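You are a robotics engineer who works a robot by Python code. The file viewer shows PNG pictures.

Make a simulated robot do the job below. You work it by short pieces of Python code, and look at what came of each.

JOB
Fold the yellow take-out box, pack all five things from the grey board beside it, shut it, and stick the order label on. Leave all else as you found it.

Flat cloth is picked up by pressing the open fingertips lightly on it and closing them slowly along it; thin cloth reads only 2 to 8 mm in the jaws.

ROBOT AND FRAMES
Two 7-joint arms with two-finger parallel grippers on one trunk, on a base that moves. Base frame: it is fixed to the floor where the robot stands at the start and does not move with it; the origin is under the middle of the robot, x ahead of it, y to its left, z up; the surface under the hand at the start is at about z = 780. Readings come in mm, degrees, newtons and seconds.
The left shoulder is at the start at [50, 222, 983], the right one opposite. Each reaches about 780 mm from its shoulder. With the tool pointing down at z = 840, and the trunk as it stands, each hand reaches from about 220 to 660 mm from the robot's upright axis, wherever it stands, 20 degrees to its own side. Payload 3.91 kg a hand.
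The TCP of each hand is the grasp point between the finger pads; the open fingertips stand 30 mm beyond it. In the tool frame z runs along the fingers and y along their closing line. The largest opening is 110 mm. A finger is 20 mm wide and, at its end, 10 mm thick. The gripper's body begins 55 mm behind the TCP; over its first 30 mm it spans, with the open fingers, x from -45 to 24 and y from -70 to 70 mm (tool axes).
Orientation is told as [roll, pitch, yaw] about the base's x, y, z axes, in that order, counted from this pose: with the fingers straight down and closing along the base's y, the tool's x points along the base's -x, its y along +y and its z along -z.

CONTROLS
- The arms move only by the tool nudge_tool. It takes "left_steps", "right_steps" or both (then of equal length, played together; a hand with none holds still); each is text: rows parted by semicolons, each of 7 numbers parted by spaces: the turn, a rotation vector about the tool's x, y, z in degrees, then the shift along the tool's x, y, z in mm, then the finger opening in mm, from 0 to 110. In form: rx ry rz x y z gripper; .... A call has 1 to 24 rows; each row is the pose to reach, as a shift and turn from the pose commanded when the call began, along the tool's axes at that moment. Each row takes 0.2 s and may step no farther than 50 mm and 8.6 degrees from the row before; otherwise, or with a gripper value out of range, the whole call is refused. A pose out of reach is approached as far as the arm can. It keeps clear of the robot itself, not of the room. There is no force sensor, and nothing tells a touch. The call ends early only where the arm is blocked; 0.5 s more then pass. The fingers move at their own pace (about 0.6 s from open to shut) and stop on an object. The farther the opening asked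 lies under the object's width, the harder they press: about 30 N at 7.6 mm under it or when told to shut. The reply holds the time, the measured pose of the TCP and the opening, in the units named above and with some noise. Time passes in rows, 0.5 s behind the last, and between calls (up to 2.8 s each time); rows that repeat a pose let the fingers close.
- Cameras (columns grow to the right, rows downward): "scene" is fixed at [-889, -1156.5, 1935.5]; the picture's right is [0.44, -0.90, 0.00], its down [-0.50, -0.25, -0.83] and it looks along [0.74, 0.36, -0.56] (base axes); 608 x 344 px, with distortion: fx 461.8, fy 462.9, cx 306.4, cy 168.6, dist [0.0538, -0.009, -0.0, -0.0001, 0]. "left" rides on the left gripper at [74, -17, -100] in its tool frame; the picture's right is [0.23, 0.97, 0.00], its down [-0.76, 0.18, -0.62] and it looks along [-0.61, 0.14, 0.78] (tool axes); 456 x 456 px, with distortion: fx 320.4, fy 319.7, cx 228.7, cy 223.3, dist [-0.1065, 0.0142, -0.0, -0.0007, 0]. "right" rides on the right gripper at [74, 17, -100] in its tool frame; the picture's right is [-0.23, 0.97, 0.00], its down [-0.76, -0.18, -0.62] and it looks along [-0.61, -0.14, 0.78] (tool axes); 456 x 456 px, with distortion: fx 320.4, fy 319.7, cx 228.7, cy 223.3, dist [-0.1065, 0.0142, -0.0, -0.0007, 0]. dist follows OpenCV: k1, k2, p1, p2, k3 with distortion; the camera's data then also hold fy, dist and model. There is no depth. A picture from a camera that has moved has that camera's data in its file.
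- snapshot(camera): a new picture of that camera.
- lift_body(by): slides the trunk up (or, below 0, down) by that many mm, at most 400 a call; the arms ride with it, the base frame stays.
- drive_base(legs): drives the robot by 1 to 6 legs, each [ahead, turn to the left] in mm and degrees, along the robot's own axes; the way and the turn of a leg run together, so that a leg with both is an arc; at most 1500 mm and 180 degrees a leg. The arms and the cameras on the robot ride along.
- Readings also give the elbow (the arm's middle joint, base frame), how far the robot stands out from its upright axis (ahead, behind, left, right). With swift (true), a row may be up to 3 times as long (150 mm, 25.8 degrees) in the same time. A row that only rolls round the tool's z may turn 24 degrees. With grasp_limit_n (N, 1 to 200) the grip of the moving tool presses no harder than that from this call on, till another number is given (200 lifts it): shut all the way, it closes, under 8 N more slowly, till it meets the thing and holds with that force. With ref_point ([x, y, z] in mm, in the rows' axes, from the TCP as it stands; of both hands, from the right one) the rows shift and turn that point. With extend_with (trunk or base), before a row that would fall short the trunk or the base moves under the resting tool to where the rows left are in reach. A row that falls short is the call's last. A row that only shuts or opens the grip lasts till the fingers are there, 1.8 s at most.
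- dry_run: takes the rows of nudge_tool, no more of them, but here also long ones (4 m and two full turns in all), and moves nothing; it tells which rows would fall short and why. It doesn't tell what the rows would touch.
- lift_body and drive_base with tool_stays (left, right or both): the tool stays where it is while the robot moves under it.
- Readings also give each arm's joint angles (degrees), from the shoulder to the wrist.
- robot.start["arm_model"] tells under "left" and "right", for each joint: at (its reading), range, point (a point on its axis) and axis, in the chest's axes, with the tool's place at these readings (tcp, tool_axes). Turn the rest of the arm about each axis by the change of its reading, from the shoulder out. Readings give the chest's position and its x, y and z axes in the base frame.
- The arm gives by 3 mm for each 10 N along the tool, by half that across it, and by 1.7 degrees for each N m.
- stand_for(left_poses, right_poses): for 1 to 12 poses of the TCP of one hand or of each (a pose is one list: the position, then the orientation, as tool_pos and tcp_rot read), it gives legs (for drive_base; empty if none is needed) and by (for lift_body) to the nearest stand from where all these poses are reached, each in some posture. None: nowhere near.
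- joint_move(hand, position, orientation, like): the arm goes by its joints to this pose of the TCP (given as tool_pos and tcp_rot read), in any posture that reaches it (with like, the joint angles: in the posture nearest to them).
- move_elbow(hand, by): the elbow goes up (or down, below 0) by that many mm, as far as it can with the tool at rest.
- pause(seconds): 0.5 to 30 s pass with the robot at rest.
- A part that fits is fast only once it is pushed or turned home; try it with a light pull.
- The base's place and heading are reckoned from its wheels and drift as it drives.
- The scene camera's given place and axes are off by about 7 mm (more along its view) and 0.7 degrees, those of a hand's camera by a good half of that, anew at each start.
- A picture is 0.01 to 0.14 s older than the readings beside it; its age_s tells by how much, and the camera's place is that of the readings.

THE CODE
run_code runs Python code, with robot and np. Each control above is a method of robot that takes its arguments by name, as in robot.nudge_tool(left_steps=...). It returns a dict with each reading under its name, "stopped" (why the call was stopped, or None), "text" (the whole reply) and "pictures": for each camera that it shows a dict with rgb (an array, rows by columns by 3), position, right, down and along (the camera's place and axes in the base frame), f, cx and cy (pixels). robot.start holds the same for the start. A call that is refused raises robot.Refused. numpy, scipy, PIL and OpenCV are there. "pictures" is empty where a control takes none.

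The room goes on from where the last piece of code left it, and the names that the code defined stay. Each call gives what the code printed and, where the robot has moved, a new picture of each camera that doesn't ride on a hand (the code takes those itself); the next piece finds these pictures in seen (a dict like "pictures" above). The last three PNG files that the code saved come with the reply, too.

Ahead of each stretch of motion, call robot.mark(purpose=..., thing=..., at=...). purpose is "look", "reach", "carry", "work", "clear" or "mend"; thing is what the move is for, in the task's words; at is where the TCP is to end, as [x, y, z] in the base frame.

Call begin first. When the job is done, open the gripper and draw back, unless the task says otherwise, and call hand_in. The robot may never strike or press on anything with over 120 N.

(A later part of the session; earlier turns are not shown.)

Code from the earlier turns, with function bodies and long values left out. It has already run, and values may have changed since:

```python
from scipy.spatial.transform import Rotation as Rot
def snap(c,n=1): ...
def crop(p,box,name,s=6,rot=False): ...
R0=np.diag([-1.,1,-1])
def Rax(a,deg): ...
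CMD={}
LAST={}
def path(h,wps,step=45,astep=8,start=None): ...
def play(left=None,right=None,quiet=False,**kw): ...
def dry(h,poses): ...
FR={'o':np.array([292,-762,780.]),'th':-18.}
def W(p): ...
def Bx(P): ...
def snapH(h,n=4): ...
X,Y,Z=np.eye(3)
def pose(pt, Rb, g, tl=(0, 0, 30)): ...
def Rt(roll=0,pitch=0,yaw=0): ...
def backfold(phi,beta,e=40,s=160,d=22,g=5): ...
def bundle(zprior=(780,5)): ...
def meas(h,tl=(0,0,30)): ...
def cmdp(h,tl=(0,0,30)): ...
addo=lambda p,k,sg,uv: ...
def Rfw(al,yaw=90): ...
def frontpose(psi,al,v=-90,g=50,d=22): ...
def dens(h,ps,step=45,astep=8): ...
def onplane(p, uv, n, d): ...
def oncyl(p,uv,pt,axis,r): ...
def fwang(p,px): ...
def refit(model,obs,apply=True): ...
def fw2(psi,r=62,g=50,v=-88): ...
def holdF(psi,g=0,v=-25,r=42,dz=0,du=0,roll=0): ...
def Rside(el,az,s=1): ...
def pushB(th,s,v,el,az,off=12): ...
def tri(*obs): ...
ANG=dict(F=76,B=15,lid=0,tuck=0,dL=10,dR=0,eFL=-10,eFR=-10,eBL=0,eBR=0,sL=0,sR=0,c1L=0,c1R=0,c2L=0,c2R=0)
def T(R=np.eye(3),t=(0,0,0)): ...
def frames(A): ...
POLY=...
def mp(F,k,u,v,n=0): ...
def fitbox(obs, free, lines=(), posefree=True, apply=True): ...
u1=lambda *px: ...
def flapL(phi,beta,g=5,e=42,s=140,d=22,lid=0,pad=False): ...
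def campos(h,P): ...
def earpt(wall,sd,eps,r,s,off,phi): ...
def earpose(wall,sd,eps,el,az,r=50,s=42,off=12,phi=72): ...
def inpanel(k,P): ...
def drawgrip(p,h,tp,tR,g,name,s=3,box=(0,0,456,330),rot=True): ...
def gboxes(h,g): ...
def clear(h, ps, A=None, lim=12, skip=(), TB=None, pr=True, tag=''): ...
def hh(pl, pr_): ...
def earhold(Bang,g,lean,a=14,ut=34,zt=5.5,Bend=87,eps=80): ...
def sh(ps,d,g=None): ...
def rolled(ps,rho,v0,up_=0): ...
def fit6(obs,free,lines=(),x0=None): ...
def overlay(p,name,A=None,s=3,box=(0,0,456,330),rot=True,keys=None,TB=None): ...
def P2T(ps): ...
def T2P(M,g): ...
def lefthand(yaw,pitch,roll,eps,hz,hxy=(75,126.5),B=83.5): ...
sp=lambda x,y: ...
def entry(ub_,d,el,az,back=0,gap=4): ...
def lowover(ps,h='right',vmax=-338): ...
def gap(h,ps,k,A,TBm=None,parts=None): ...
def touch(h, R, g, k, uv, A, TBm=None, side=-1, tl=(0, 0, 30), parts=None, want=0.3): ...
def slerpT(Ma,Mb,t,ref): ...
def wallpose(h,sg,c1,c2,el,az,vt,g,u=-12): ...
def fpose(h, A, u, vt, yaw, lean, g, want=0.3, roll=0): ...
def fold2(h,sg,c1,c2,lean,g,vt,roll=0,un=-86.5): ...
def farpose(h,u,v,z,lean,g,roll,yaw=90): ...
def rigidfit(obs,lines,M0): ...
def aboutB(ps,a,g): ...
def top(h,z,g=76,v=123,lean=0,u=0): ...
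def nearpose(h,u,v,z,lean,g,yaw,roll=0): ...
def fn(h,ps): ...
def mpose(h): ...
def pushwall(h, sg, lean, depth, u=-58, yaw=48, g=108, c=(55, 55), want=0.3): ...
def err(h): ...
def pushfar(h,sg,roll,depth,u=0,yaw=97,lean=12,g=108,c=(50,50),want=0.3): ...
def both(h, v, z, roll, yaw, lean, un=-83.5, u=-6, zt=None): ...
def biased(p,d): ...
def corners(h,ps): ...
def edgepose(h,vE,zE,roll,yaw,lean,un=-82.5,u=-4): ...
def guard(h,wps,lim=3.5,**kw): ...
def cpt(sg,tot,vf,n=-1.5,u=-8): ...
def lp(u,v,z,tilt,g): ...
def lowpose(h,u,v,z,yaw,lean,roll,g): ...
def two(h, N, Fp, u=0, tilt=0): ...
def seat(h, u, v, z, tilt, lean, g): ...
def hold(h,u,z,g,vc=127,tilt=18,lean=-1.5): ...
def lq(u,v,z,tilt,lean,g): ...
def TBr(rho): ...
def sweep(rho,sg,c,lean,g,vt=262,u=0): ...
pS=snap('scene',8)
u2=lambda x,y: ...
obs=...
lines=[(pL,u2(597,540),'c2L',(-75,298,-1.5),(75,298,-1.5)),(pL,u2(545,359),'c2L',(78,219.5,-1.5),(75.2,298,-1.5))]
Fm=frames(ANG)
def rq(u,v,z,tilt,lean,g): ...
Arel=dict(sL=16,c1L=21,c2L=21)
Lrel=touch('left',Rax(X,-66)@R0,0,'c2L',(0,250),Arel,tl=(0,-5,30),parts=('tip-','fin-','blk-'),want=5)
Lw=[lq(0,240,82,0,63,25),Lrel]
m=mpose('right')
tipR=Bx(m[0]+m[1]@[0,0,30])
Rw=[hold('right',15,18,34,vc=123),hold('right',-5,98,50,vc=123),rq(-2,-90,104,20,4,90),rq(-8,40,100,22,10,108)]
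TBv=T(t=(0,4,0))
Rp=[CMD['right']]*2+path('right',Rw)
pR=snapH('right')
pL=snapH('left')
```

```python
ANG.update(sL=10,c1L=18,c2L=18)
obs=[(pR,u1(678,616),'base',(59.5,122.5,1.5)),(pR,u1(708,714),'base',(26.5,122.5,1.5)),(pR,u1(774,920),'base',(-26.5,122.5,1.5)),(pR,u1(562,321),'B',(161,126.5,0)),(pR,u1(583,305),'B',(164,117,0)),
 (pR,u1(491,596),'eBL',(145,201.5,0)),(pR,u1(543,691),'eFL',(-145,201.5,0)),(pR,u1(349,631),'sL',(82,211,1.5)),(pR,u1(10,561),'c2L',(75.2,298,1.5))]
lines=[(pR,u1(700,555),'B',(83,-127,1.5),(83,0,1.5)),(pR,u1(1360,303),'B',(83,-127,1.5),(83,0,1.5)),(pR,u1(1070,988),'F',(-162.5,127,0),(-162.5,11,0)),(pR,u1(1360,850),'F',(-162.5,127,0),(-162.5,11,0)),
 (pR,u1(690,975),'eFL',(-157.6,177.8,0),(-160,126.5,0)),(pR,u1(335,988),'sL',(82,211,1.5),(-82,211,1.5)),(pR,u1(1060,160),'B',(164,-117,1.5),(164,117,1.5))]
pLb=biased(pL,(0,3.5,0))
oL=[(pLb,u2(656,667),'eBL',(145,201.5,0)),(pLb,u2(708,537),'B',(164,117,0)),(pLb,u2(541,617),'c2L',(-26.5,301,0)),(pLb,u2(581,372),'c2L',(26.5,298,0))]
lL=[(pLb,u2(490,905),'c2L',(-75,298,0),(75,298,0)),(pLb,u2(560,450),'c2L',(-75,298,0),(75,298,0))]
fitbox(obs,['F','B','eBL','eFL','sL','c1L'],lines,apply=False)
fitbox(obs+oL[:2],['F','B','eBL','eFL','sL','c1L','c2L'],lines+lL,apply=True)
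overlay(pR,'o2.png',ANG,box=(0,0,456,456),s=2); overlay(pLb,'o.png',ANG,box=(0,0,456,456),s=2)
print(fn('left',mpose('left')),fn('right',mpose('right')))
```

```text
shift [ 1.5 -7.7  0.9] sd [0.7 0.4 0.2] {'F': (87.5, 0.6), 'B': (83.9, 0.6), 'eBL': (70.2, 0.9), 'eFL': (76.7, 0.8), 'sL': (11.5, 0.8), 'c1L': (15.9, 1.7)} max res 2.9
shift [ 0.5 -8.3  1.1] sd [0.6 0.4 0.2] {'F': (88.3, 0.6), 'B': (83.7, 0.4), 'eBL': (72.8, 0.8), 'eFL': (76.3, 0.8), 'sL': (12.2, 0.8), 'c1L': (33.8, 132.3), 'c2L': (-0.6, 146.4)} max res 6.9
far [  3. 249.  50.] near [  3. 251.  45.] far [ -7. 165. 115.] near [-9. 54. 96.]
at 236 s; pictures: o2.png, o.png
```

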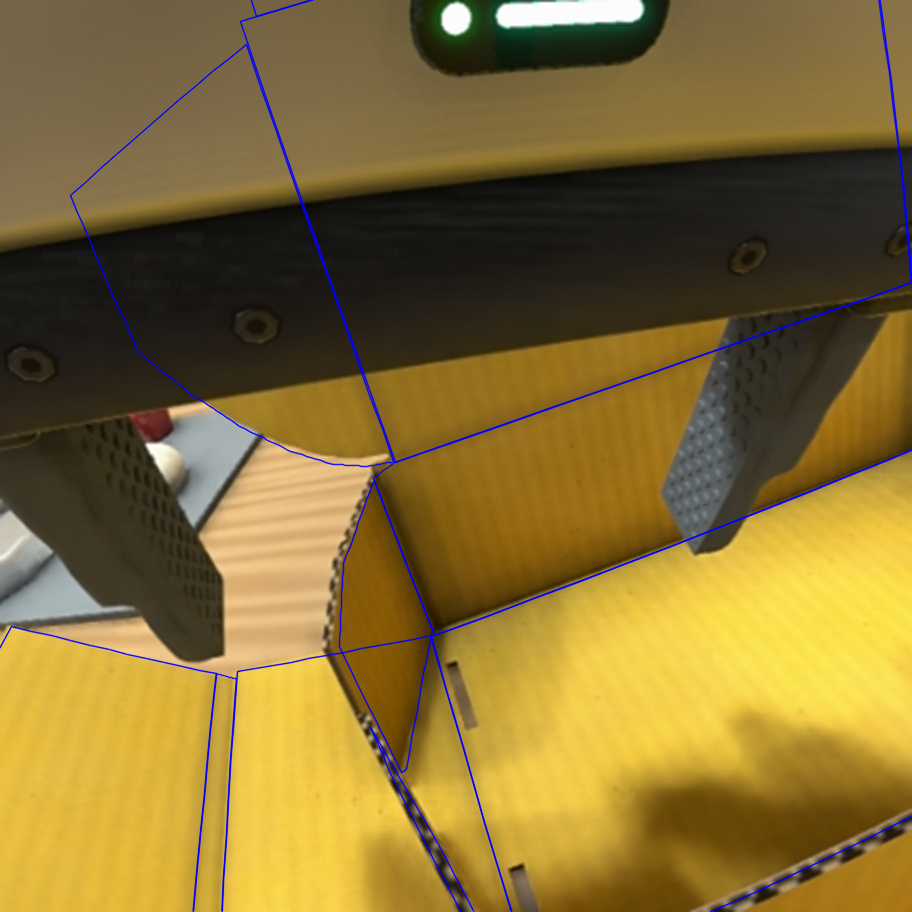

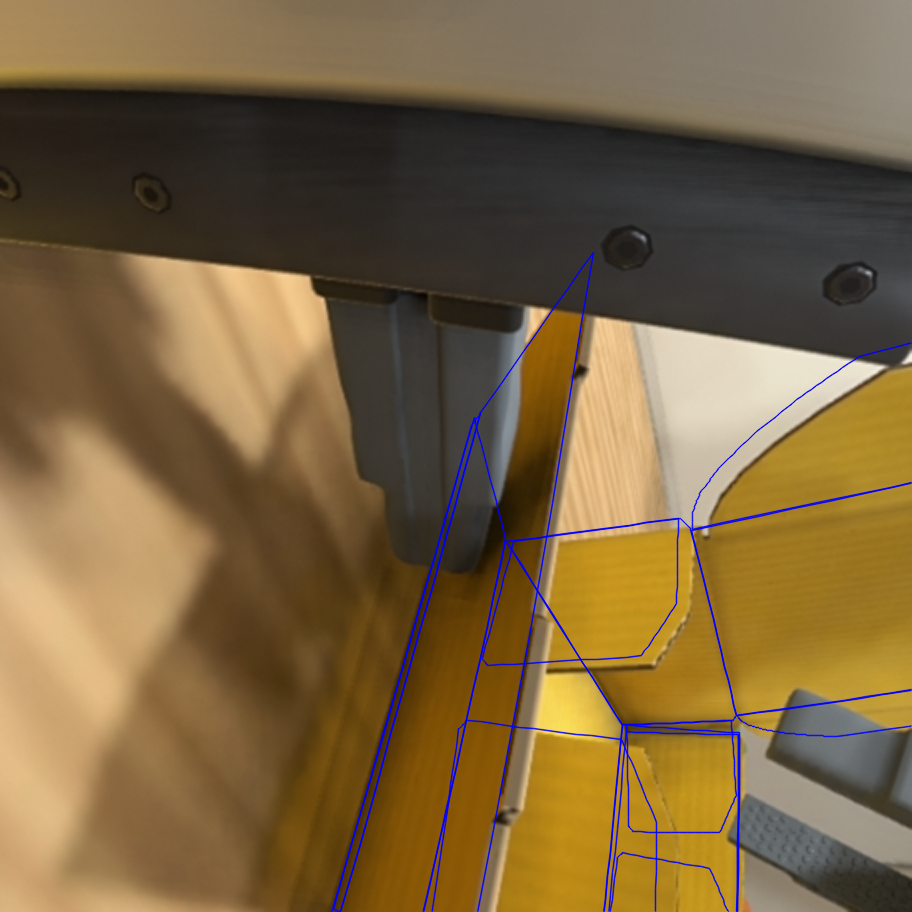

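```python
ANG.update(c1L=17,c2L=16,B=85)
oL2=oL[:2]+[(pLb,u2(697,528),'B',(161,126.5,0)),(pLb,u2(635,748),'eFL',(-145,201.5,0))]
TB,A6=fit6(obs+oL2,['F','B','eBL','eFL','sL','c1L'],lines+lL)
overlay(pR,'o2.png',A6,box=(0,0,456,456),s=2,TB=TB); overlay(pLb,'o.png',A6,box=(0,0,456,456),s=2,TB=TB)
for q in [(0,-128,0,1),(0,128,0,1),(81,128,0,1),(-81,128,0,1),(81,-128,0,1),(-81,-128,0,1)]: print((TB@np.array(q,float))[:3].round(1))
```

```text
pose [-2.6  0.2  3.3  1.2  0.2  0.1] sd [1.  0.4 1.1 0.3 0.3 0.3] {'F': (89.0, 0.5), 'B': (85.4, 0.4), 'eBL': (70.5, 0.8), 'eFL': (75.5, 0.9), 'sL': (7.0, 0.9), 'c1L': (23.3, 1.7)} max res 2.4
[  -2.5 -127.8    0.5]
[ -2.7 128.2   6.1]
[ 78.3 128.2   5.8]
[-83.7 128.1   6.3]
[  78.5 -127.7    0.3]
[ -83.5 -127.9    0.7]
at 236 s; pictures: o2.png, o.png
```

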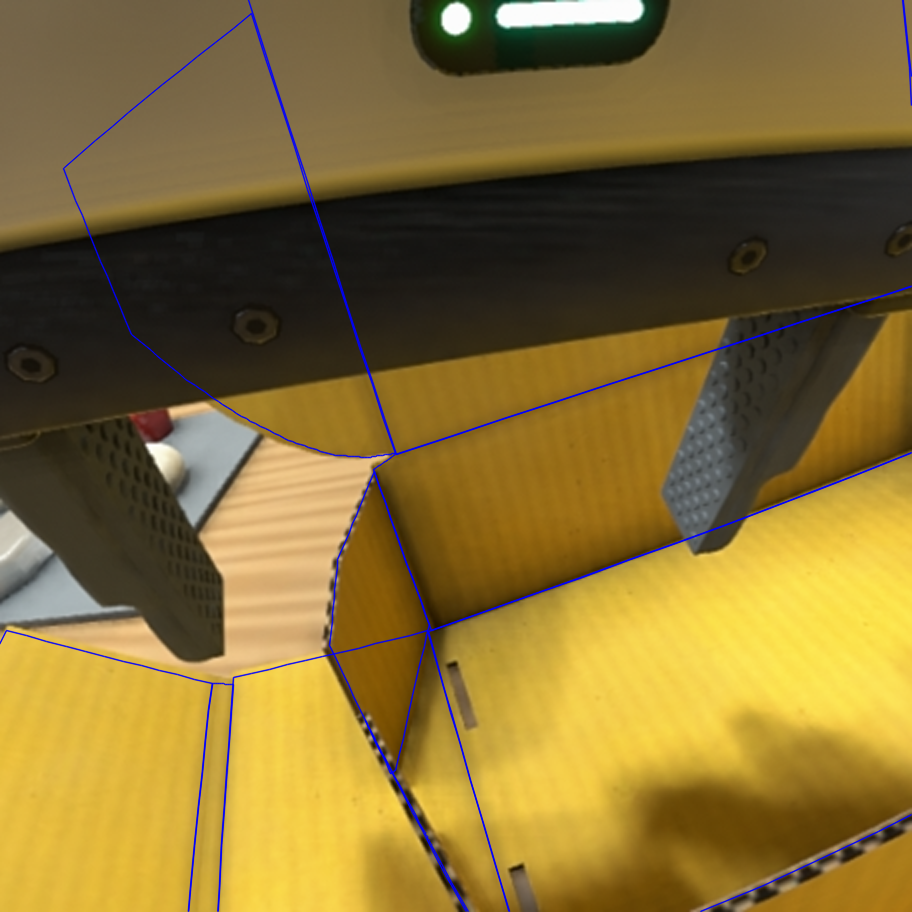

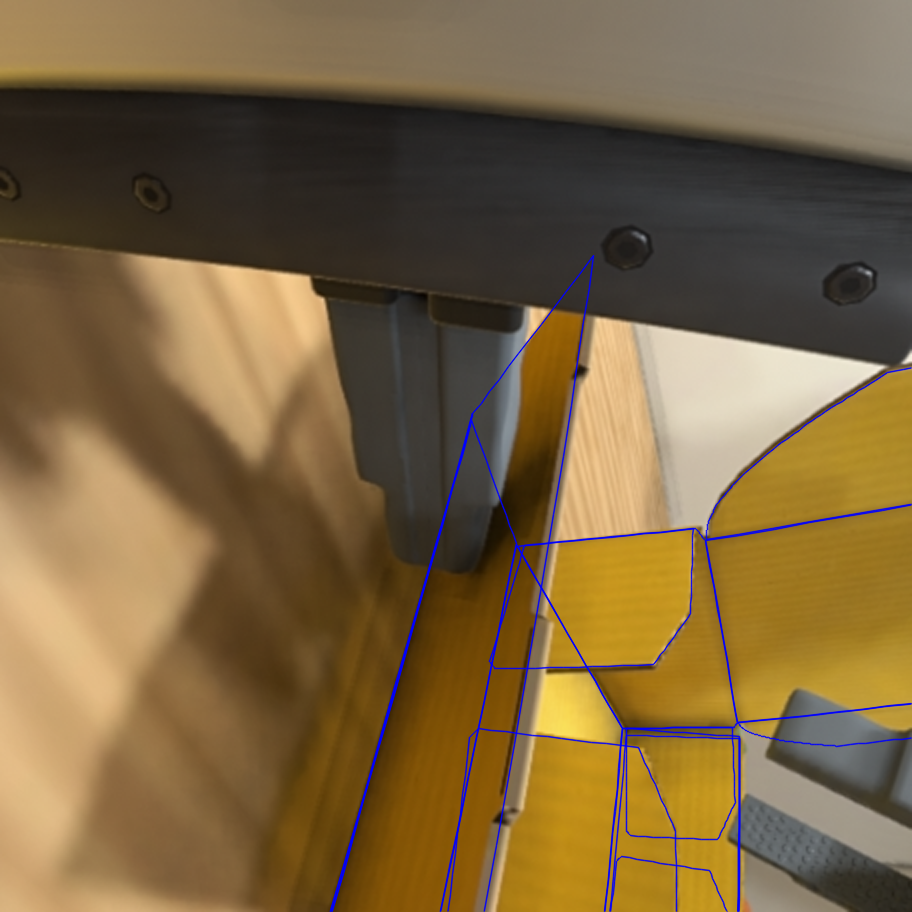

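```python
FR['o']=W([-2.6,0.2,0]); FR['th']+=0.1; ANG.update(A6); ANG.update(sL=12,c1L=19,c2L=18)
Dn=[rq(0,56,60,22,11,108),rq(13,58,16,22,11,108),rq(13,58,9,22,11,108),rq(13,58,3,22,11,108)]
for w in Dn[:3]: clear('right',w,lim=10,tag=fn('right',w))
robot.mark(purpose='work',thing='yellow take-out box: left ears in',at=list(rq(13,58,3,22,14,56)[0].round()))
r=play(right=path('right',Dn,step=40),quiet=True); print(err('right').round(1),fn('right',mpose('right')))
if abs(err('right')[2]-6)<5:
    r=play(right=[rq(13,58,3,22,12,92),rq(13,58,3,22,14,76),rq(13,58,3,22,16,62)],quiet=True); print(err('right').round(1),fn('right',mpose('right')),LAST['right_opening'])
pR=snapH('right'); overlay(pR,'o2.png',dict(ANG,eBL=100,eFL=100),box=(0,0,456,456),s=2)
pL=snapH('left'); overlay(biased(pL,(0,3.5,0)),'o.png',dict(ANG,eBL=100,eFL=100),box=(0,0,456,456),s=2)
```

```text
far [ -0. 167.  82.] near [ 0. 56. 60.] 
far [ 13. 169.  38.] near [13. 58. 16.] base:tip-+8 eBL:tip++7,fin++6
far [ 13. 169.  31.] near [13. 58.  9.] base:tip-+1 eBL:tip++7,fin++6 eFL:fin++10 table:tip-+3
[-1.1 -0.1  2.9] far [ 12. 168.  27.] near [12. 57.  7.]
[-1.1  1.9  4.8] far [ 12. 124.  26.] near [12. 60.  8.] 61.4
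at 238 s; pictures: scene, o2.png, o.png
```

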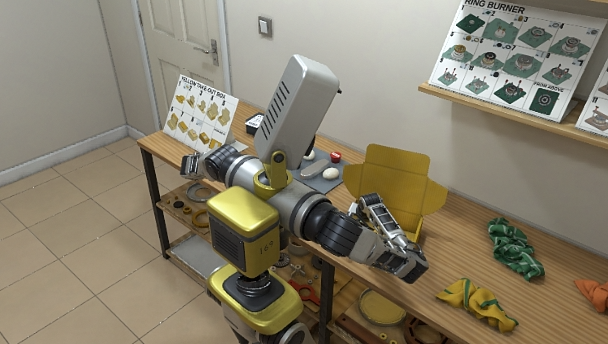

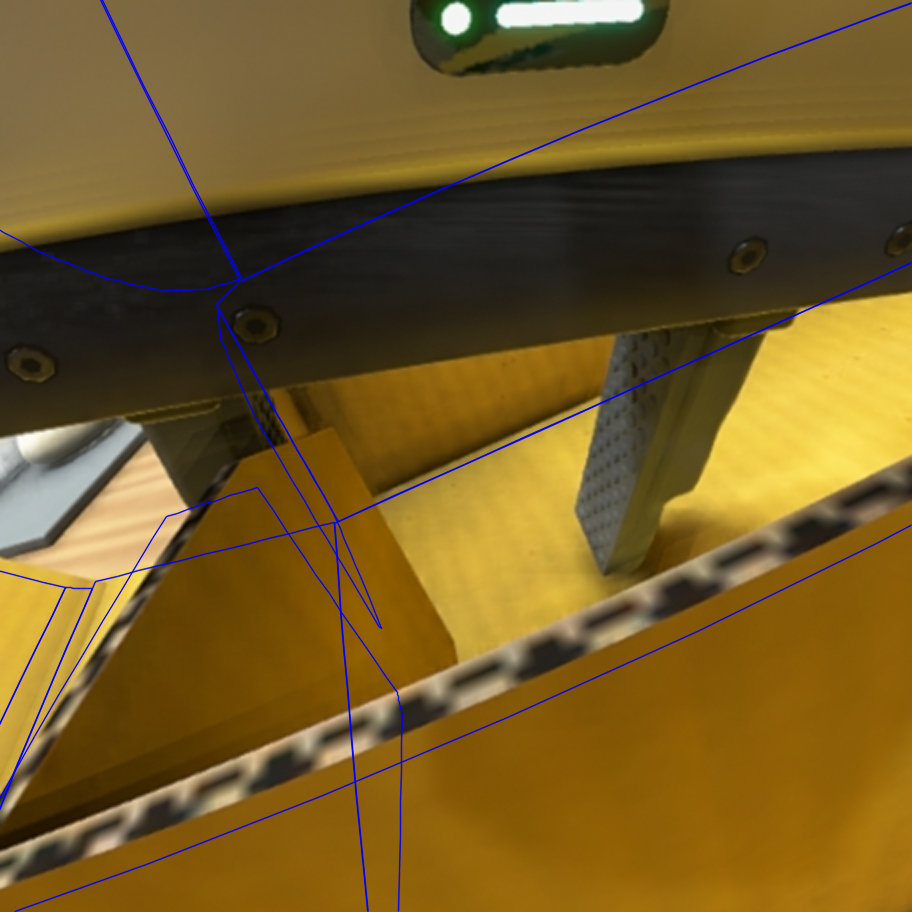

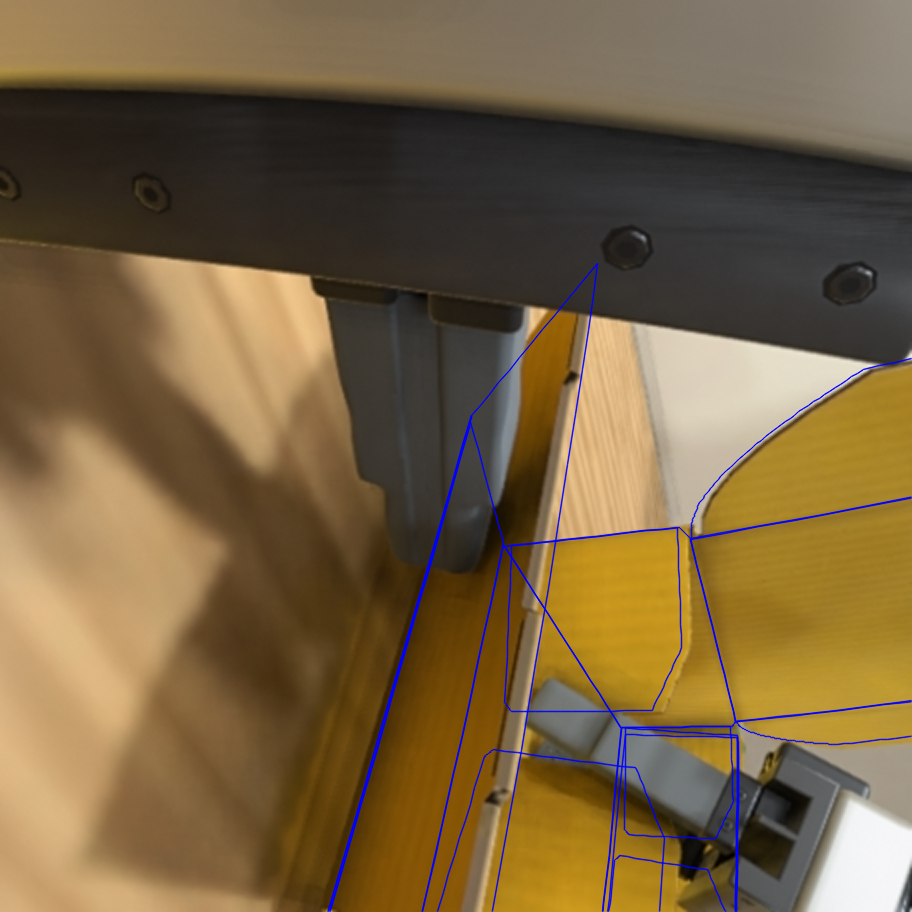

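```python
def sweep2(sg,c,lean,g,vt=252,u=0,rp=None):
    A={'sL':sg,'c1L':c/2+1,'c2L':c/2-1,'eBL':98,'eFL':108}
    ps=touch('left',Rax(X,-lean)@R0,g,'c2L',(u,vt),A,tl=(0,-(g/2+5),30),parts=('tip-','fin-','blk-'))
    clear('left',ps,A,lim=12,tag=f'{sg,c} '+fn('left',ps)); clear('right',rp or mpose('right'),A,lim=25,skip=[k for k in POLY if k not in('sL','c1L','c2L')],tag='      R')
    return sh(ps,(0,-3.5,0))
SWL=[sweep2(*a) for a in [(22,40,68,0),(33,44,68,0),(45,48,66,15),(55,51,63,35),(62,53,60,50)]]
robot.mark(purpose='work',thing='yellow take-out box: left side wall',at=list(SWL[-1][0].round()))
r=play(left=SWL,right=[rq(13,58,0,22,16,62)],quiet=True); print(err('left').round(1),fn('left',mpose('left')),err('right').round(1))
A=dict(ANG,sL=62,c1L=27,c2L=26,eBL=98,eFL=108)
pL=snapH('left'); overlay(biased(pL,(0,3.5,0)),'o.png',A,box=(0,0,456,456),s=2); pR=snapH('right'); overlay(pR,'o2.png',A,box=(0,0,456,456),s=2)
```

```text
(22, 40) far [  0. 231.  64.] near [  0. 233.  60.] c2L:tip++8,tip-+0,fin-+11
      R sL:tip++19 table:tip++21,tip-+2,fin-+19
(33, 44) far [  0. 214.  84.] near [  0. 216.  80.] c2L:tip++6,tip-+0
      R sL:tip++17 table:tip++21,tip-+2,fin-+19
(45, 48) far [  0. 191. 101.] near [ -0. 200.  83.] c2L:tip++9,tip-+1
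      R sL:tip++13 table:tip++21,tip-+2,fin-+19
(55, 51) far [ -0. 171. 110.] near [ -0. 189.  74.] c1L:tip++11 c2L:tip++11,tip-+1
      R sL:tip++10,fin++22 table:tip++21,tip-+2,fin-+19
(62, 53) far [ -0. 155. 114.] near [  0. 183.  66.] c2L:tip-+0
      R sL:tip++8,fin++18 c2L:body+21,body2+21 table:tip++21,tip-+2,fin-+19
[-0.9  0.8  0.7] far [ -1. 153. 115.] near [ -1. 180.  67.] [-1.   2.2  7.3]
at 240 s; pictures: scene, o.png, o2.png
```

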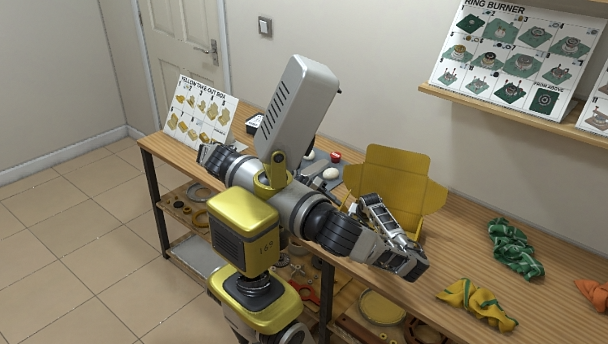

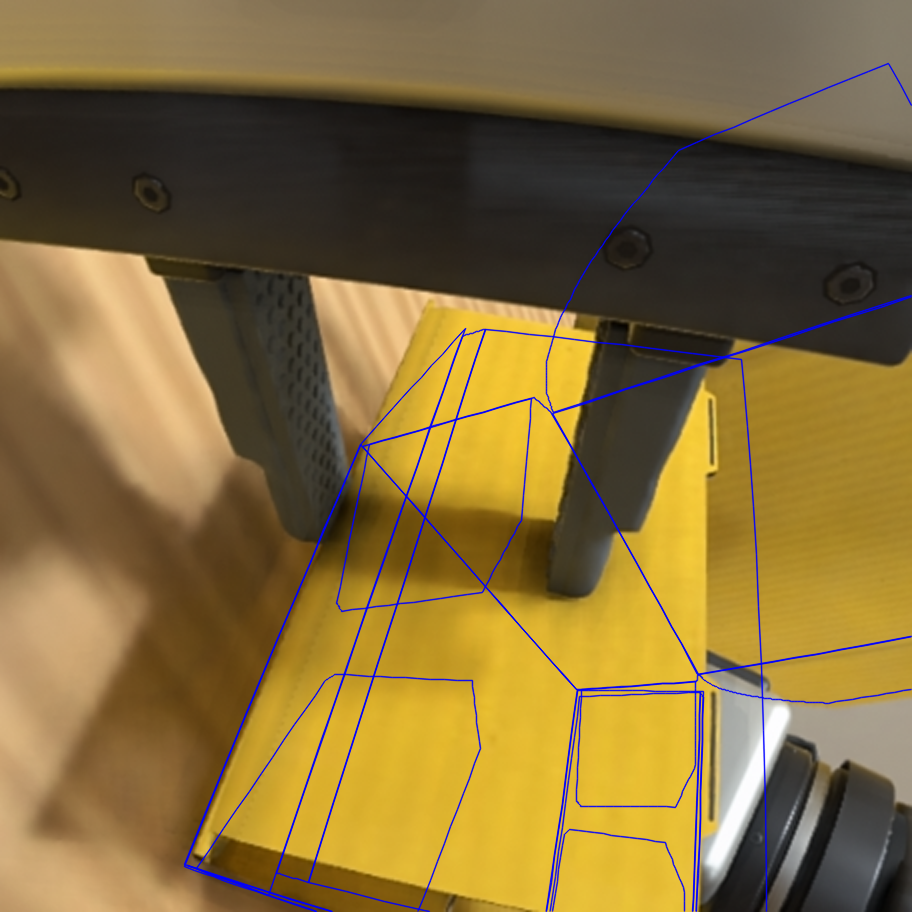

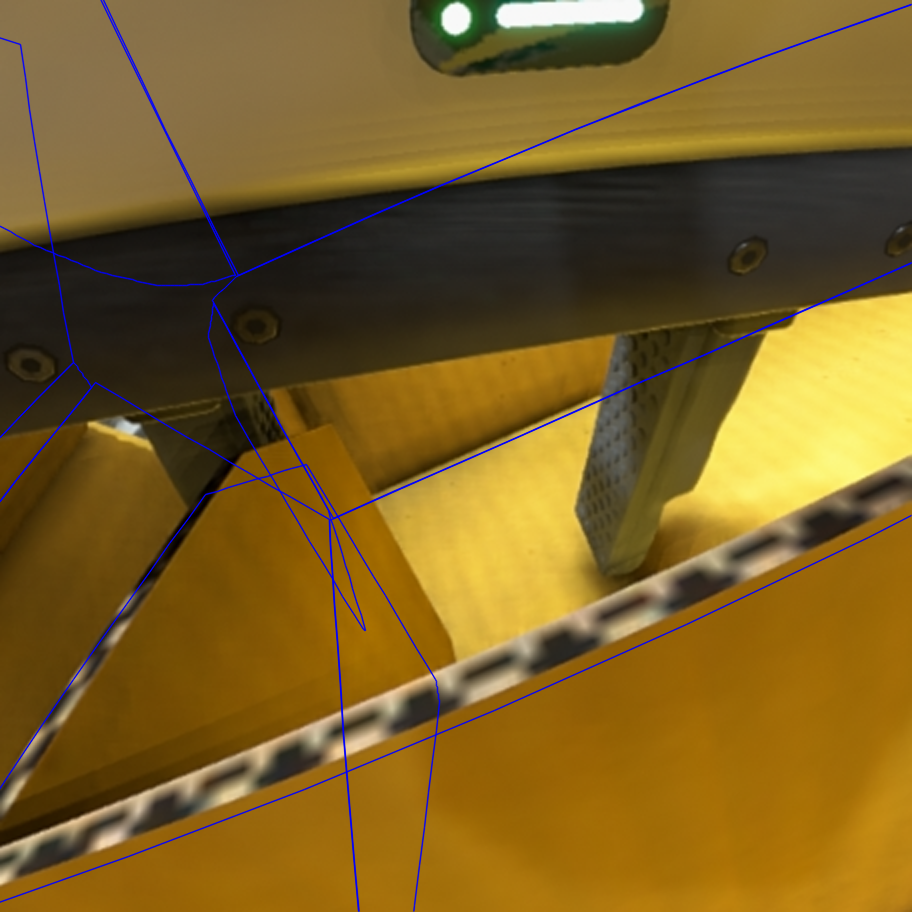

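```python
ANG.update(sL=55,c1L=36,c2L=35,eBL=98,eFL=110); pLb=biased(pL,(0,3.5,0))
obs=[(pLb,u2(431,301),'sL',(82,211,-1.5)),(pLb,u2(194,855),'sL',(-82,211,-1.5)),(pLb,u2(216,833),'c2L',(-78,219.5,-1.5)),(pLb,u2(707,474),'c2L',(26.5,298,-1.5)),(pLb,u2(706,678),'c2L',(-26.5,298,-1.5)),(pLb,u2(703,836),'c2L',(-59,298,-1.5)),(pLb,u2(707,391),'c2L',(59,298,-1.5))]
lines=[(pLb,u2(530,910),'c2L',(-78,219.5,-1.5),(-75.2,298,-1.5)),(pLb,u2(570,328),'c2L',(78,219.5,-1.5),(75.2,298,-1.5))]
fitbox(obs,['sL','c1L','c2L'],lines,posefree=True,apply=False)
fitbox(obs,['sL','c1L','c2L'],lines,posefree=False,apply=True)
clear('right',mpose('right'),lim=25,tag='R now'); clear('left',sh(mpose('left'),(0,3.5,0)),lim=15,tag='L now')
def rlow(u,v,z,tilt,lean,g):
    ps=rq(u,v,10,tilt,lean,g); C=np.array([Bx(ps[0]+ps[1]@[x,-(g/2+y),30]) for x in (-10,10) for y in (0,10)]); k=C[:,2].argmin()
    return sh(ps,(u-C[k,0],v-C[k,1],z-C[k,2]))
c=CMD['right']; C=np.array([Bx(c[0]+c[1]@[x,-(c[2]/2+y),30]) for x in (-10,10) for y in (0,10)]); k=C[:,2].argmin(); pv=C[k]; print(pv)
RO=[rlow(*pv,*a) for a in [(20,21,45),(17,27,25),(13,33,8),(8,38,0),(3,42,0),(1,45,0)]]
for w in RO: clear('right',sh(w,(0,0,7)),lim=12,tag=fn('right',w))
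dry('right',RO);
```

```text
shift [-2.9  3.5 -1.8] sd [1.4 1.9 0.4] {'sL': (54.6, 1.1), 'c1L': (23.3, 8.2), 'c2L': (44.6, 8.2)} max res 1.5
shift [ 0.  0. -0.] sd [0. 0. 0.] {'sL': (52.9, 0.5), 'c1L': (21.6, 7.5), 'c2L': (46.0, 7.4)} max res 2.7
R now base:tip++18,tip--1,fin-+16 F:body2+9,cam+14 eBL:tip+-3,fin+-3,blk++25 eFL:tip++14,fin++1,blk++4,body+13 sL:tip++10,fin++23 c2L:body+23,body2+24 table:tip++20,tip-+1,fin-+19
L now sL:tip++4 c1L:tip++4 c2L:tip++8,tip--3
[ 3.68409761 49.42078807 -6.35732325]
far [ 13. 104.  18.] near [13. 58.  0.] base:tip-+0 F:body2+11 eBL:tip++5,fin++9 eFL:tip++6,fin+-1 table:tip-+1
far [13. 84. 14.] near [13. 57.  1.] base:tip-+0 F:cam+10 table:tip-+1
far [13. 67.  8.] near [13. 57.  1.] base:tip++8,tip-+0 F:cam+10 table:tip++10,tip-+1
far [14. 60.  4.] near [14. 56.  1.] base:tip++4,tip-+0 F:cam+3 table:tip++7,tip-+1
far [14. 60.  4.] near [14. 57.  1.] base:tip++5,tip-+0,fin-+11 F:cam+3 table:tip++7,tip-+1
far [14. 60.  4.] near [14. 56.  1.] base:tip++5,tip-+0,fin-+10 F:cam+1 table:tip++8,tip-+1
every row is in reach
at 240 s; pictures: scene
```

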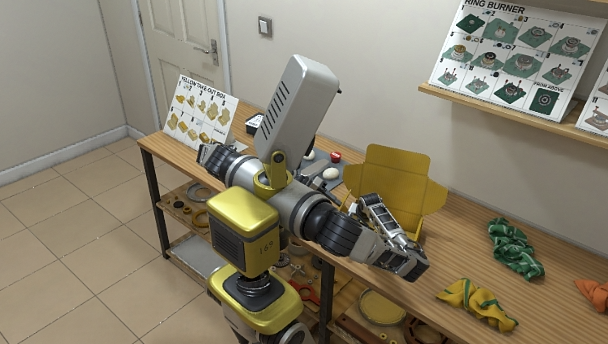

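```python
def twoA(sg,c,rN=62,rF=45,off=0.5):
    A={'sL':sg,'c1L':c/2,'c2L':c/2,'eBL':max(sg,86),'eFL':max(sg,86)}; Fm=frames(dict(ANG,**A))
    N=mp(Fm,'sL',0,128+rN,-1.5-off); Fp=mp(Fm,'c2L',0,219.5+rF,-1.5-off); return two('left',N[1:],Fp[1:]),A
RO=[rlow(*pv,*a) for a in [(20,21,45),(17,27,25),(13,33,8),(7,38.5,0),(1,43.5,0),(-4,48,0),(-4,48,0),(-4,48,0)]]
LO=[(sh(CMD['left'],(0,3.5,0)),{}),(two('left',(175,61),(146,112)),dict(sL=56,c1L=37,c2L=37))]+[twoA(*a) for a in [(61,80,66),(66,85),(71,87),(76,88),(81,90),(85,92)]]
for (l,A),w in zip(LO,RO):
    clear('left',l,A,lim=4,tag=fn('left',l)+f' g{l[2]:.0f} '+str(hh(l,w))); clear('right',sh(w,(0,0,7)),A,lim=14,skip=['base'],tag='      R')
LP=[sh(l,(0,-3.5,0)) for l,A in LO]
print([round(float(np.degrees(Rot.from_matrix(a[1].T@b[1]).magnitude())),1) for a,b in zip(LP,LP[1:])],[round(float(np.degrees(Rot.from_matrix(a[1].T@b[1]).magnitude())),1) for a,b in zip([CMD['right']]+RO,RO)])
dry('right',RO); dry('left',LP);
```

```text
far [ -0. 155. 114.] near [ -0. 183.  66.] g50 (51, 'left.tip-', 'right.body') sL:tip++4 c1L:tip++4 c2L:tip--4
      R F:body2+11,cam+13 eBL:tip++5,fin++9 eFL:tip++6,fin+-1 table:tip-+1
far [  0. 144. 116.] near [  0. 175.  61.] g59 (60, 'left.tip-', 'right.body') c2L:tip--1
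      R F:cam+10 table:tip-+1
far [ -0. 131. 117.] near [ -0. 162.  58.] g61 (66, 'left.tip-', 'right.body') sL:tip++1 c2L:tip-+2
      R F:cam+10 table:tip++10,tip-+1
far [ -0. 118. 113.] near [  0. 155.  57.] g62 (67, 'right.body', 'left.tip-') sL:tip++1 c2L:tip-+2
      R F:cam+3 table:tip++7,tip-+1
far [ -0. 107. 110.] near [ -0. 150.  59.] g61 (65, 'right.body', 'left.tip-') sL:tip++1 c2L:tip-+2
      R F:cam+3 table:tip++8,tip-+1,fin-+13
far [ -0.  98. 107.] near [ -0. 145.  61.] g61 (63, 'right.body', 'left.tip-') sL:tip++1 c2L:tip-+2
      R F:cam+2 eFR:body2+14 c1R:body2+7 c2R:body2+7 table:tip++8,tip-+1,fin-+12
far [  0.  88. 102.] near [  0. 140.  62.] g60 (52, 'left.tip-', 'right.body') sL:tip++1 c2L:tip-+2
      R F:cam+2 eFR:body2+14 c1R:body2+7 c2R:body2+7 table:tip++8,tip-+1,fin-+12
far [ 0. 81. 98.] near [ -0. 135.  63.] g60 (44, 'left.tip-', 'right.body') eBL:tip++3 eFL:tip++2 sL:tip++1 c2L:tip-+2
      R F:cam+2 eFR:body2+14 c1R:body2+7 c2R:body2+7 table:tip++8,tip-+1,fin-+12
[0.4, 1.5, 5.6, 6.5, 5.7, 6.5, 5.5] [5.4, 6.7, 7.2, 8.1, 7.8, 6.7, 0.0, 0.0]
every row is in reach
every row is in reach
at 240 s; pictures: scene
```

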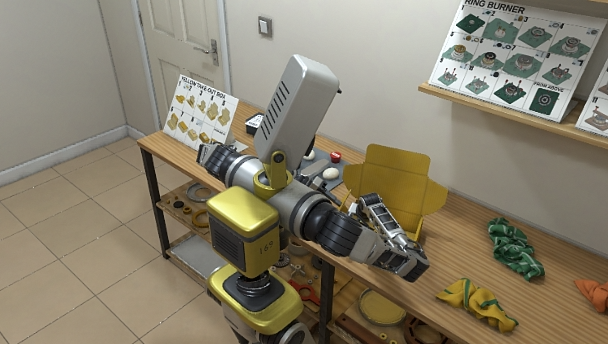

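```python
RO=[rlow(*pv,*a) for a in [(18,19,45),(12,23,25),(5.5,27.5,8),(-0.5,33,0),(-4.5,40,0),(-6,46,0),(-6,46.5,0),(-6,46.5,0)]]
ok=True
for (l,A),w in zip(LO,RO):
    o=clear('right',sh(w,(0,0,7)),A,lim=16,skip=['base'],tag=str(hh(l,w)))
print([round(float(np.degrees(Rot.from_matrix(a[1].T@b[1]).magnitude())),1) for a,b in zip([CMD['right']]+RO,RO)])
robot.mark(purpose='work',thing='yellow take-out box: left side wall',at=list(LP[-2][0].round()))
r=play(left=LP[:-1],right=RO[:-1],quiet=True); print(err('left').round(1),fn('left',mpose('left')),err('right').round(1),fn('right',mpose('right')))
A=dict(ANG,**LO[-2][1])
pL=snapH('left'); overlay(biased(pL,(0,3.5,0)),'o.png',A,box=(0,0,456,456),s=2); pR=snapH('right'); overlay(pR,'o2.png',A,box=(0,0,456,456),s=2)
```

```text
(48, 'right.body', 'left.tip-') F:cam+15 eBL:tip++4,fin++7 eFL:tip++7,fin+-1,blk++12 table:tip-+1
(54, 'right.body', 'left.tip-') eFL:fin++15 table:tip++14,tip-+1
(57, 'left.tip-', 'right.body') table:tip++9,tip-+1
(57, 'left.tip-', 'right.body') table:tip++6,tip-+1
(58, 'left.tip-', 'right.body') F:cam+14 table:tip++7,tip-+1,fin-+14
(59, 'right.body', 'left.tip-') F:cam+8 c1R:body2+9 c2R:body2+9 table:tip++8,tip-+1,fin-+12
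(49, 'left.tip-', 'right.body') F:cam+7 c1R:body2+8 c2R:body2+8 table:tip++8,tip-+1,fin-+12
(42, 'right.body', 'left.tip-') F:cam+7 c1R:body2+8 c2R:body2+8 table:tip++8,tip-+1,fin-+12
[5.0, 7.2, 7.9, 8.1, 8.1, 6.2, 0.5, 0.0]
[-1.   1.2  0.9] far [ -1.  86. 103.] near [ -1. 137.  63.] [ 1.9 -0.   7.2] far [-4. 59. 13.] near [-4. 56.  9.]
at 241 s; pictures: scene, o.png, o2.png
```

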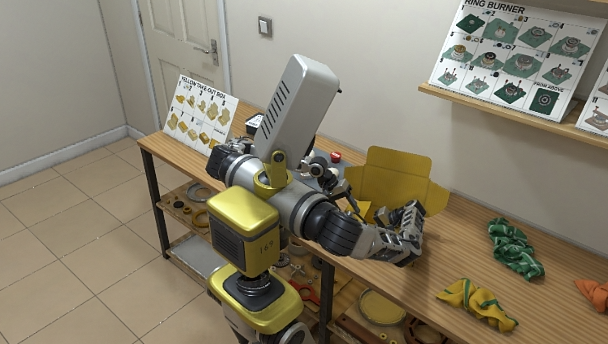

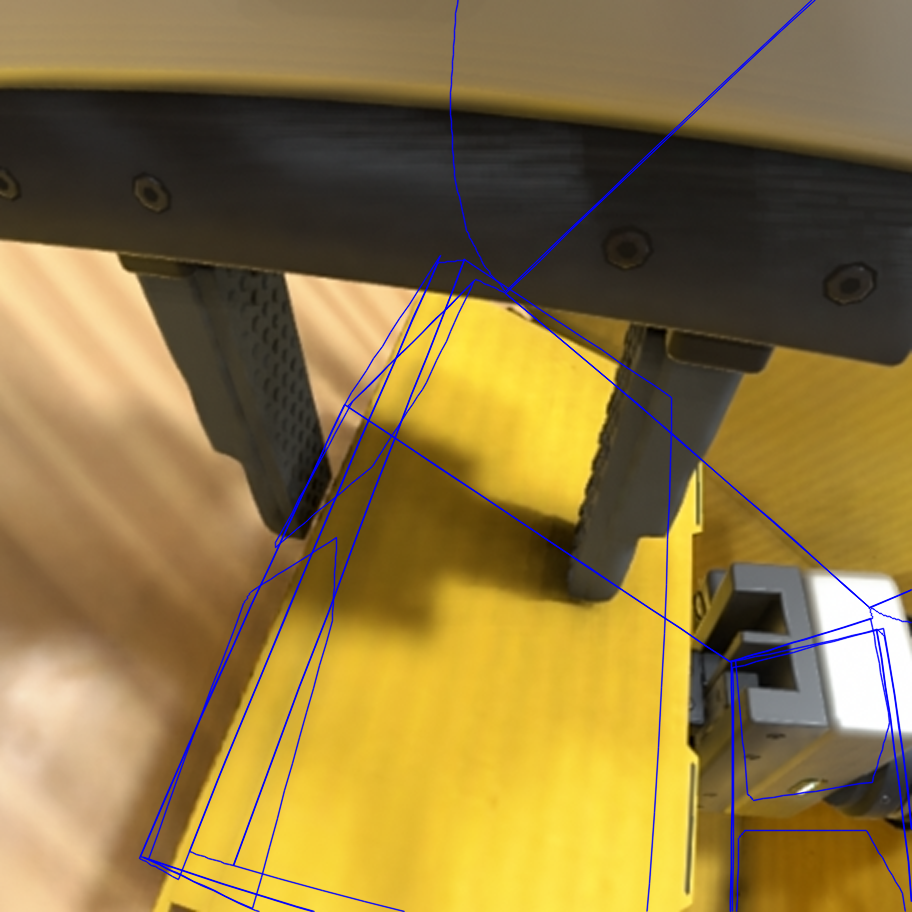

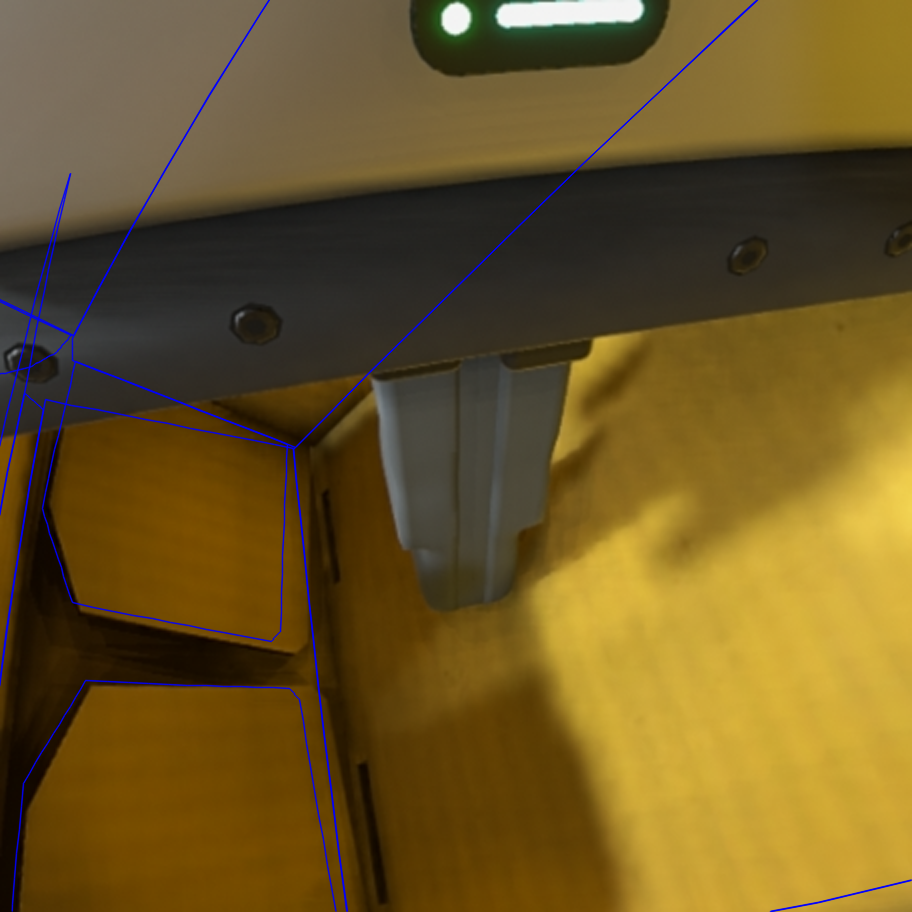

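```python
ANG.update(sL=82,c1L=42,c2L=46,eBL=88,eFL=88); pLb=biased(pL,(0,3.5,0))
obs=[(pR,u2(325,490),'base',(59.5,122.5,1.5)),(pR,u2(337,581),'base',(26.5,122.5,1.5)),(pR,u2(363,763),'base',(-26.5,122.5,1.5)),(pR,u2(384,903),'base',(-59.5,122.5,1.5)),
 (pR,u2(80,611),'eBL',(145,201.5,1.5)),(pR,u2(294,653),'eBL',(88,201.5,1.5)),(pR,u2(47,503),'eBL',(157.6,177.8,1.5)),(pR,u2(90,684),'eFL',(-145,201.5,1.5)),(pR,u2(27,810),'eFL',(-157.6,177.8,1.5))]
lines=[(pR,u2(365,398),'B',(83,-127,1.5),(83,0,1.5))]
oL=[(pLb,u2(171,904),'c2L',(-78,219.5,-1.5)),(pLb,u2(693,534),'c2L',(26.5,298,-1.5)),(pLb,u2(687,745),'c2L',(-26.5,298,-1.5))]
lL=[(pLb,u2(415,296),'sL',(82,211,-1.5),(-82,211,-1.5)),(pLb,u2(158,900),'sL',(82,211,-1.5),(-82,211,-1.5)),(pLb,u2(600,356),'c2L',(78,219.5,-1.5),(75.2,298,-1.5))]
fitbox(obs,['eBL','eFL','F','B'],lines,apply=False)
fitbox(obs+oL,['sL','c1L','c2L','eBL','eFL','F','B'],lines+lL,apply=True)
print(fn('left',mpose('left')),fn('right',mpose('right')))
overlay(biased(pL,(0,3.5,0)),'o.png',ANG,box=(0,0,456,456),s=2)
clear('left',sh(mpose('left'),(0,3.5,0)),lim=6); clear('right',mpose('right'),lim=20);
```

```text
shift [ -7.3 -11.9  -0.1] sd [2.  0.8 0.9] {'eBL': (84.1, 1.2), 'eFL': (88.9, 4.0), 'F': (87.5, 1.1), 'B': (84.9, 0.4)} max res 2.0
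shift [-10.2 -12.1  -1.2] sd [0.9 0.8 0.4] {'sL': (72.6, 0.7), 'c1L': (38.7, 8.7), 'c2L': (52.6, 8.7), 'eBL': (84.1, 1.2), 'eFL': (88.2, 4.1), 'F': (87.9, 1.1), 'B': (84.8, 0.4)} max res 2.6
far [  7.  98. 103.] near [  6. 150.  63.] far [ 5. 71. 13.] near [ 5. 68.  9.]
 sL:tip++4 c2L:tip--2
 base:tip++6,tip-+0,fin-+10,body+19 F:cam+7 B:body2+15,wrist+20 lid:body2+16,wrist+20 c1R:body2+19 c2R:body2+19 table:tip++9,tip-+1,fin-+12
at 241 s; pictures: o.png
```

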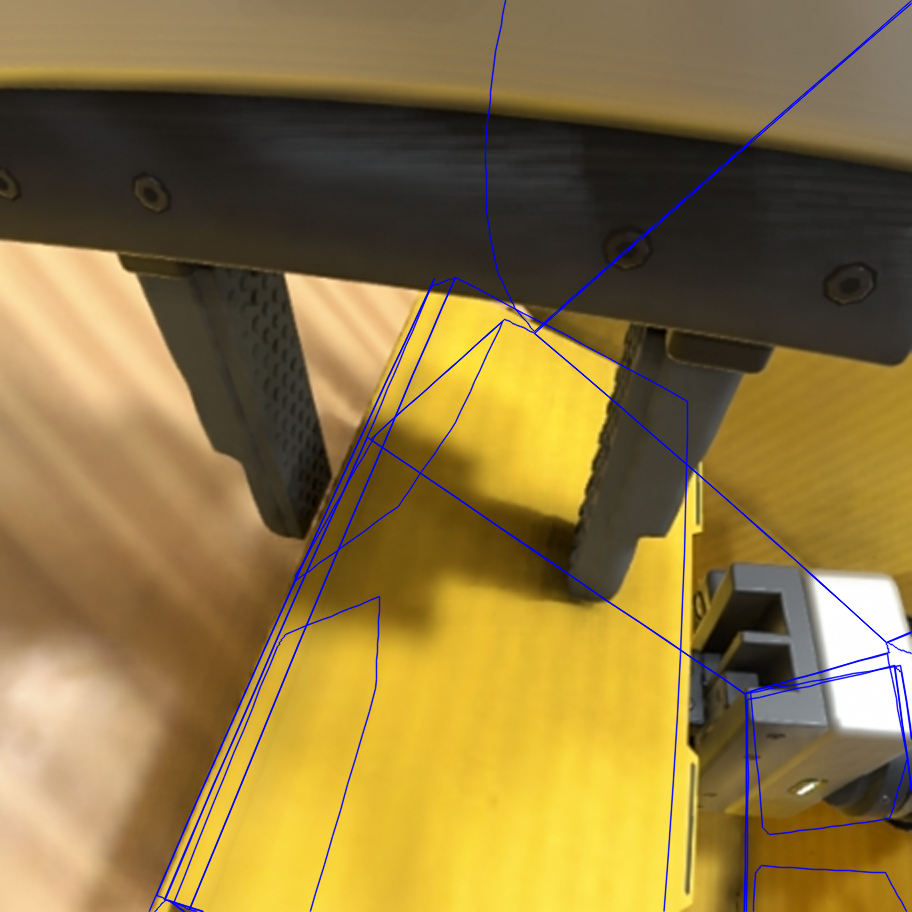

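```python
for c in (85,95,105,115,125,135,145,155):
    clear('right',mpose('right'),dict(sL=90,c1L=c/2,c2L=c/2),lim=20,skip=[k for k in POLY if k!='c2L'],tag=str(c))
print(LAST['right_elbow'],Bx(LAST['right_elbow']).round())
pS=snap('scene',8); crop(pS,(290,130,450,280),'s.png',6)
```

```text
85 c2L:body+1 table:tip++9,tip-+1,fin-+12
95 c2L:blk++17,body+10 table:tip++9,tip-+1,fin-+12
105 c2L:fin++12,blk++11 table:tip++9,tip-+1,fin-+12
115 c2L:fin++5,blk++20 table:tip++9,tip-+1,fin-+12
125 c2L:tip++10,fin++0,tip-+18,fin-+15 table:tip++9,tip-+1,fin-+12
135 c2L:tip++3,fin++1,tip-+13,fin-+13 table:tip++9,tip-+1,fin-+12
145 c2L:tip++3,fin++15,tip-+13 table:tip++9,tip-+1,fin-+12
155 c2L:tip++9,tip-+17 table:tip++9,tip-+1,fin-+12
[120.8, -987.7, 1005.6] [-250. -107.  226.]
at 241 s; pictures: s.png
```

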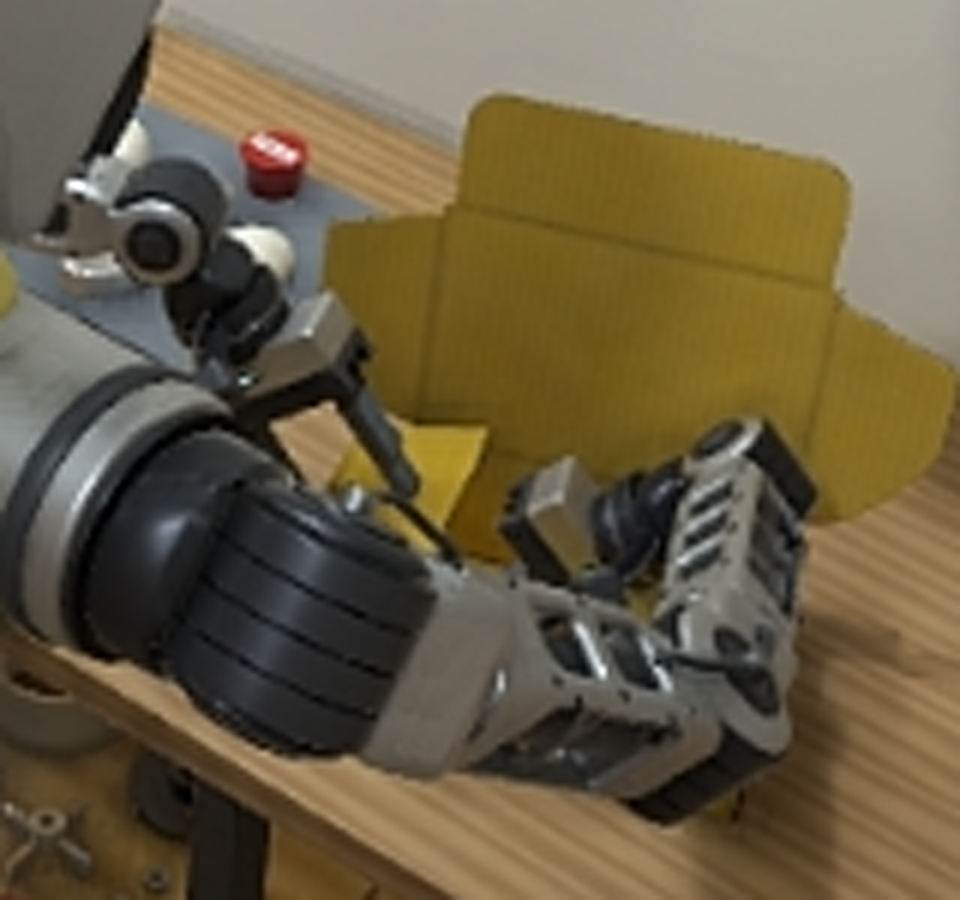

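```python
FW=[two('left',*a,u=3) for a in [((139,62),(87,96)),((133.5,60),(79,83)),((133,56),(80,68)),((133,52),(84,58)),((133,47),(90,49)),((130.5,36),(100,36))]]
for w in FW: print(hh(w,mpose('right')),end=' ')
robot.mark(purpose='work',thing='yellow take-out box: left inner wall',at=list(FW[-1][0].round()))
r=play(left=path('left',FW[:2],astep=8.5),quiet=True); print(err('left').round(1),err('right').round(1))
guard('left',FW[2:],lim=3.5); print(err('right').round(1))
A=dict(ANG,sL=89,c1L=75,c2L=83)
pL=snapH('left'); overlay(biased(pL,(0,3.5,0)),'o.png',A,box=(0,0,456,456),s=2); pR=snapH('right'); overlay(pR,'o2.png',A,box=(0,0,456,456),s=2)
```

```text
(34, 'left.tip-', 'right.body') (28, 'left.fin-', 'right.body') (27, 'left.fin-', 'right.body') (26, 'right.fin+', 'left.tip-') (23, 'right.fin+', 'left.tip-') (16, 'left.body', 'right.body') [-1.1 -0.3  1.2] [1.7 0.  7.2]
0 [-1.2  0.9  2.1] far [ 2. 76. 71.] near [  2. 134.  58.] g 54.5
1 [-0.9  1.2  3.4] far [ 2. 80. 62.] near [  2. 134.  55.] g 49.4
2 [-2.2 -0.2  0.9] far [ 1. 84. 50.] near [  1. 133.  48.] g 43.8
3 [-0.5  0.3  2. ] far [ 3. 96. 38.] near [  3. 130.  38.] g 29.1
[ 1.5 -0.   7.2]
at 246 s; pictures: scene, o.png, o2.png
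```

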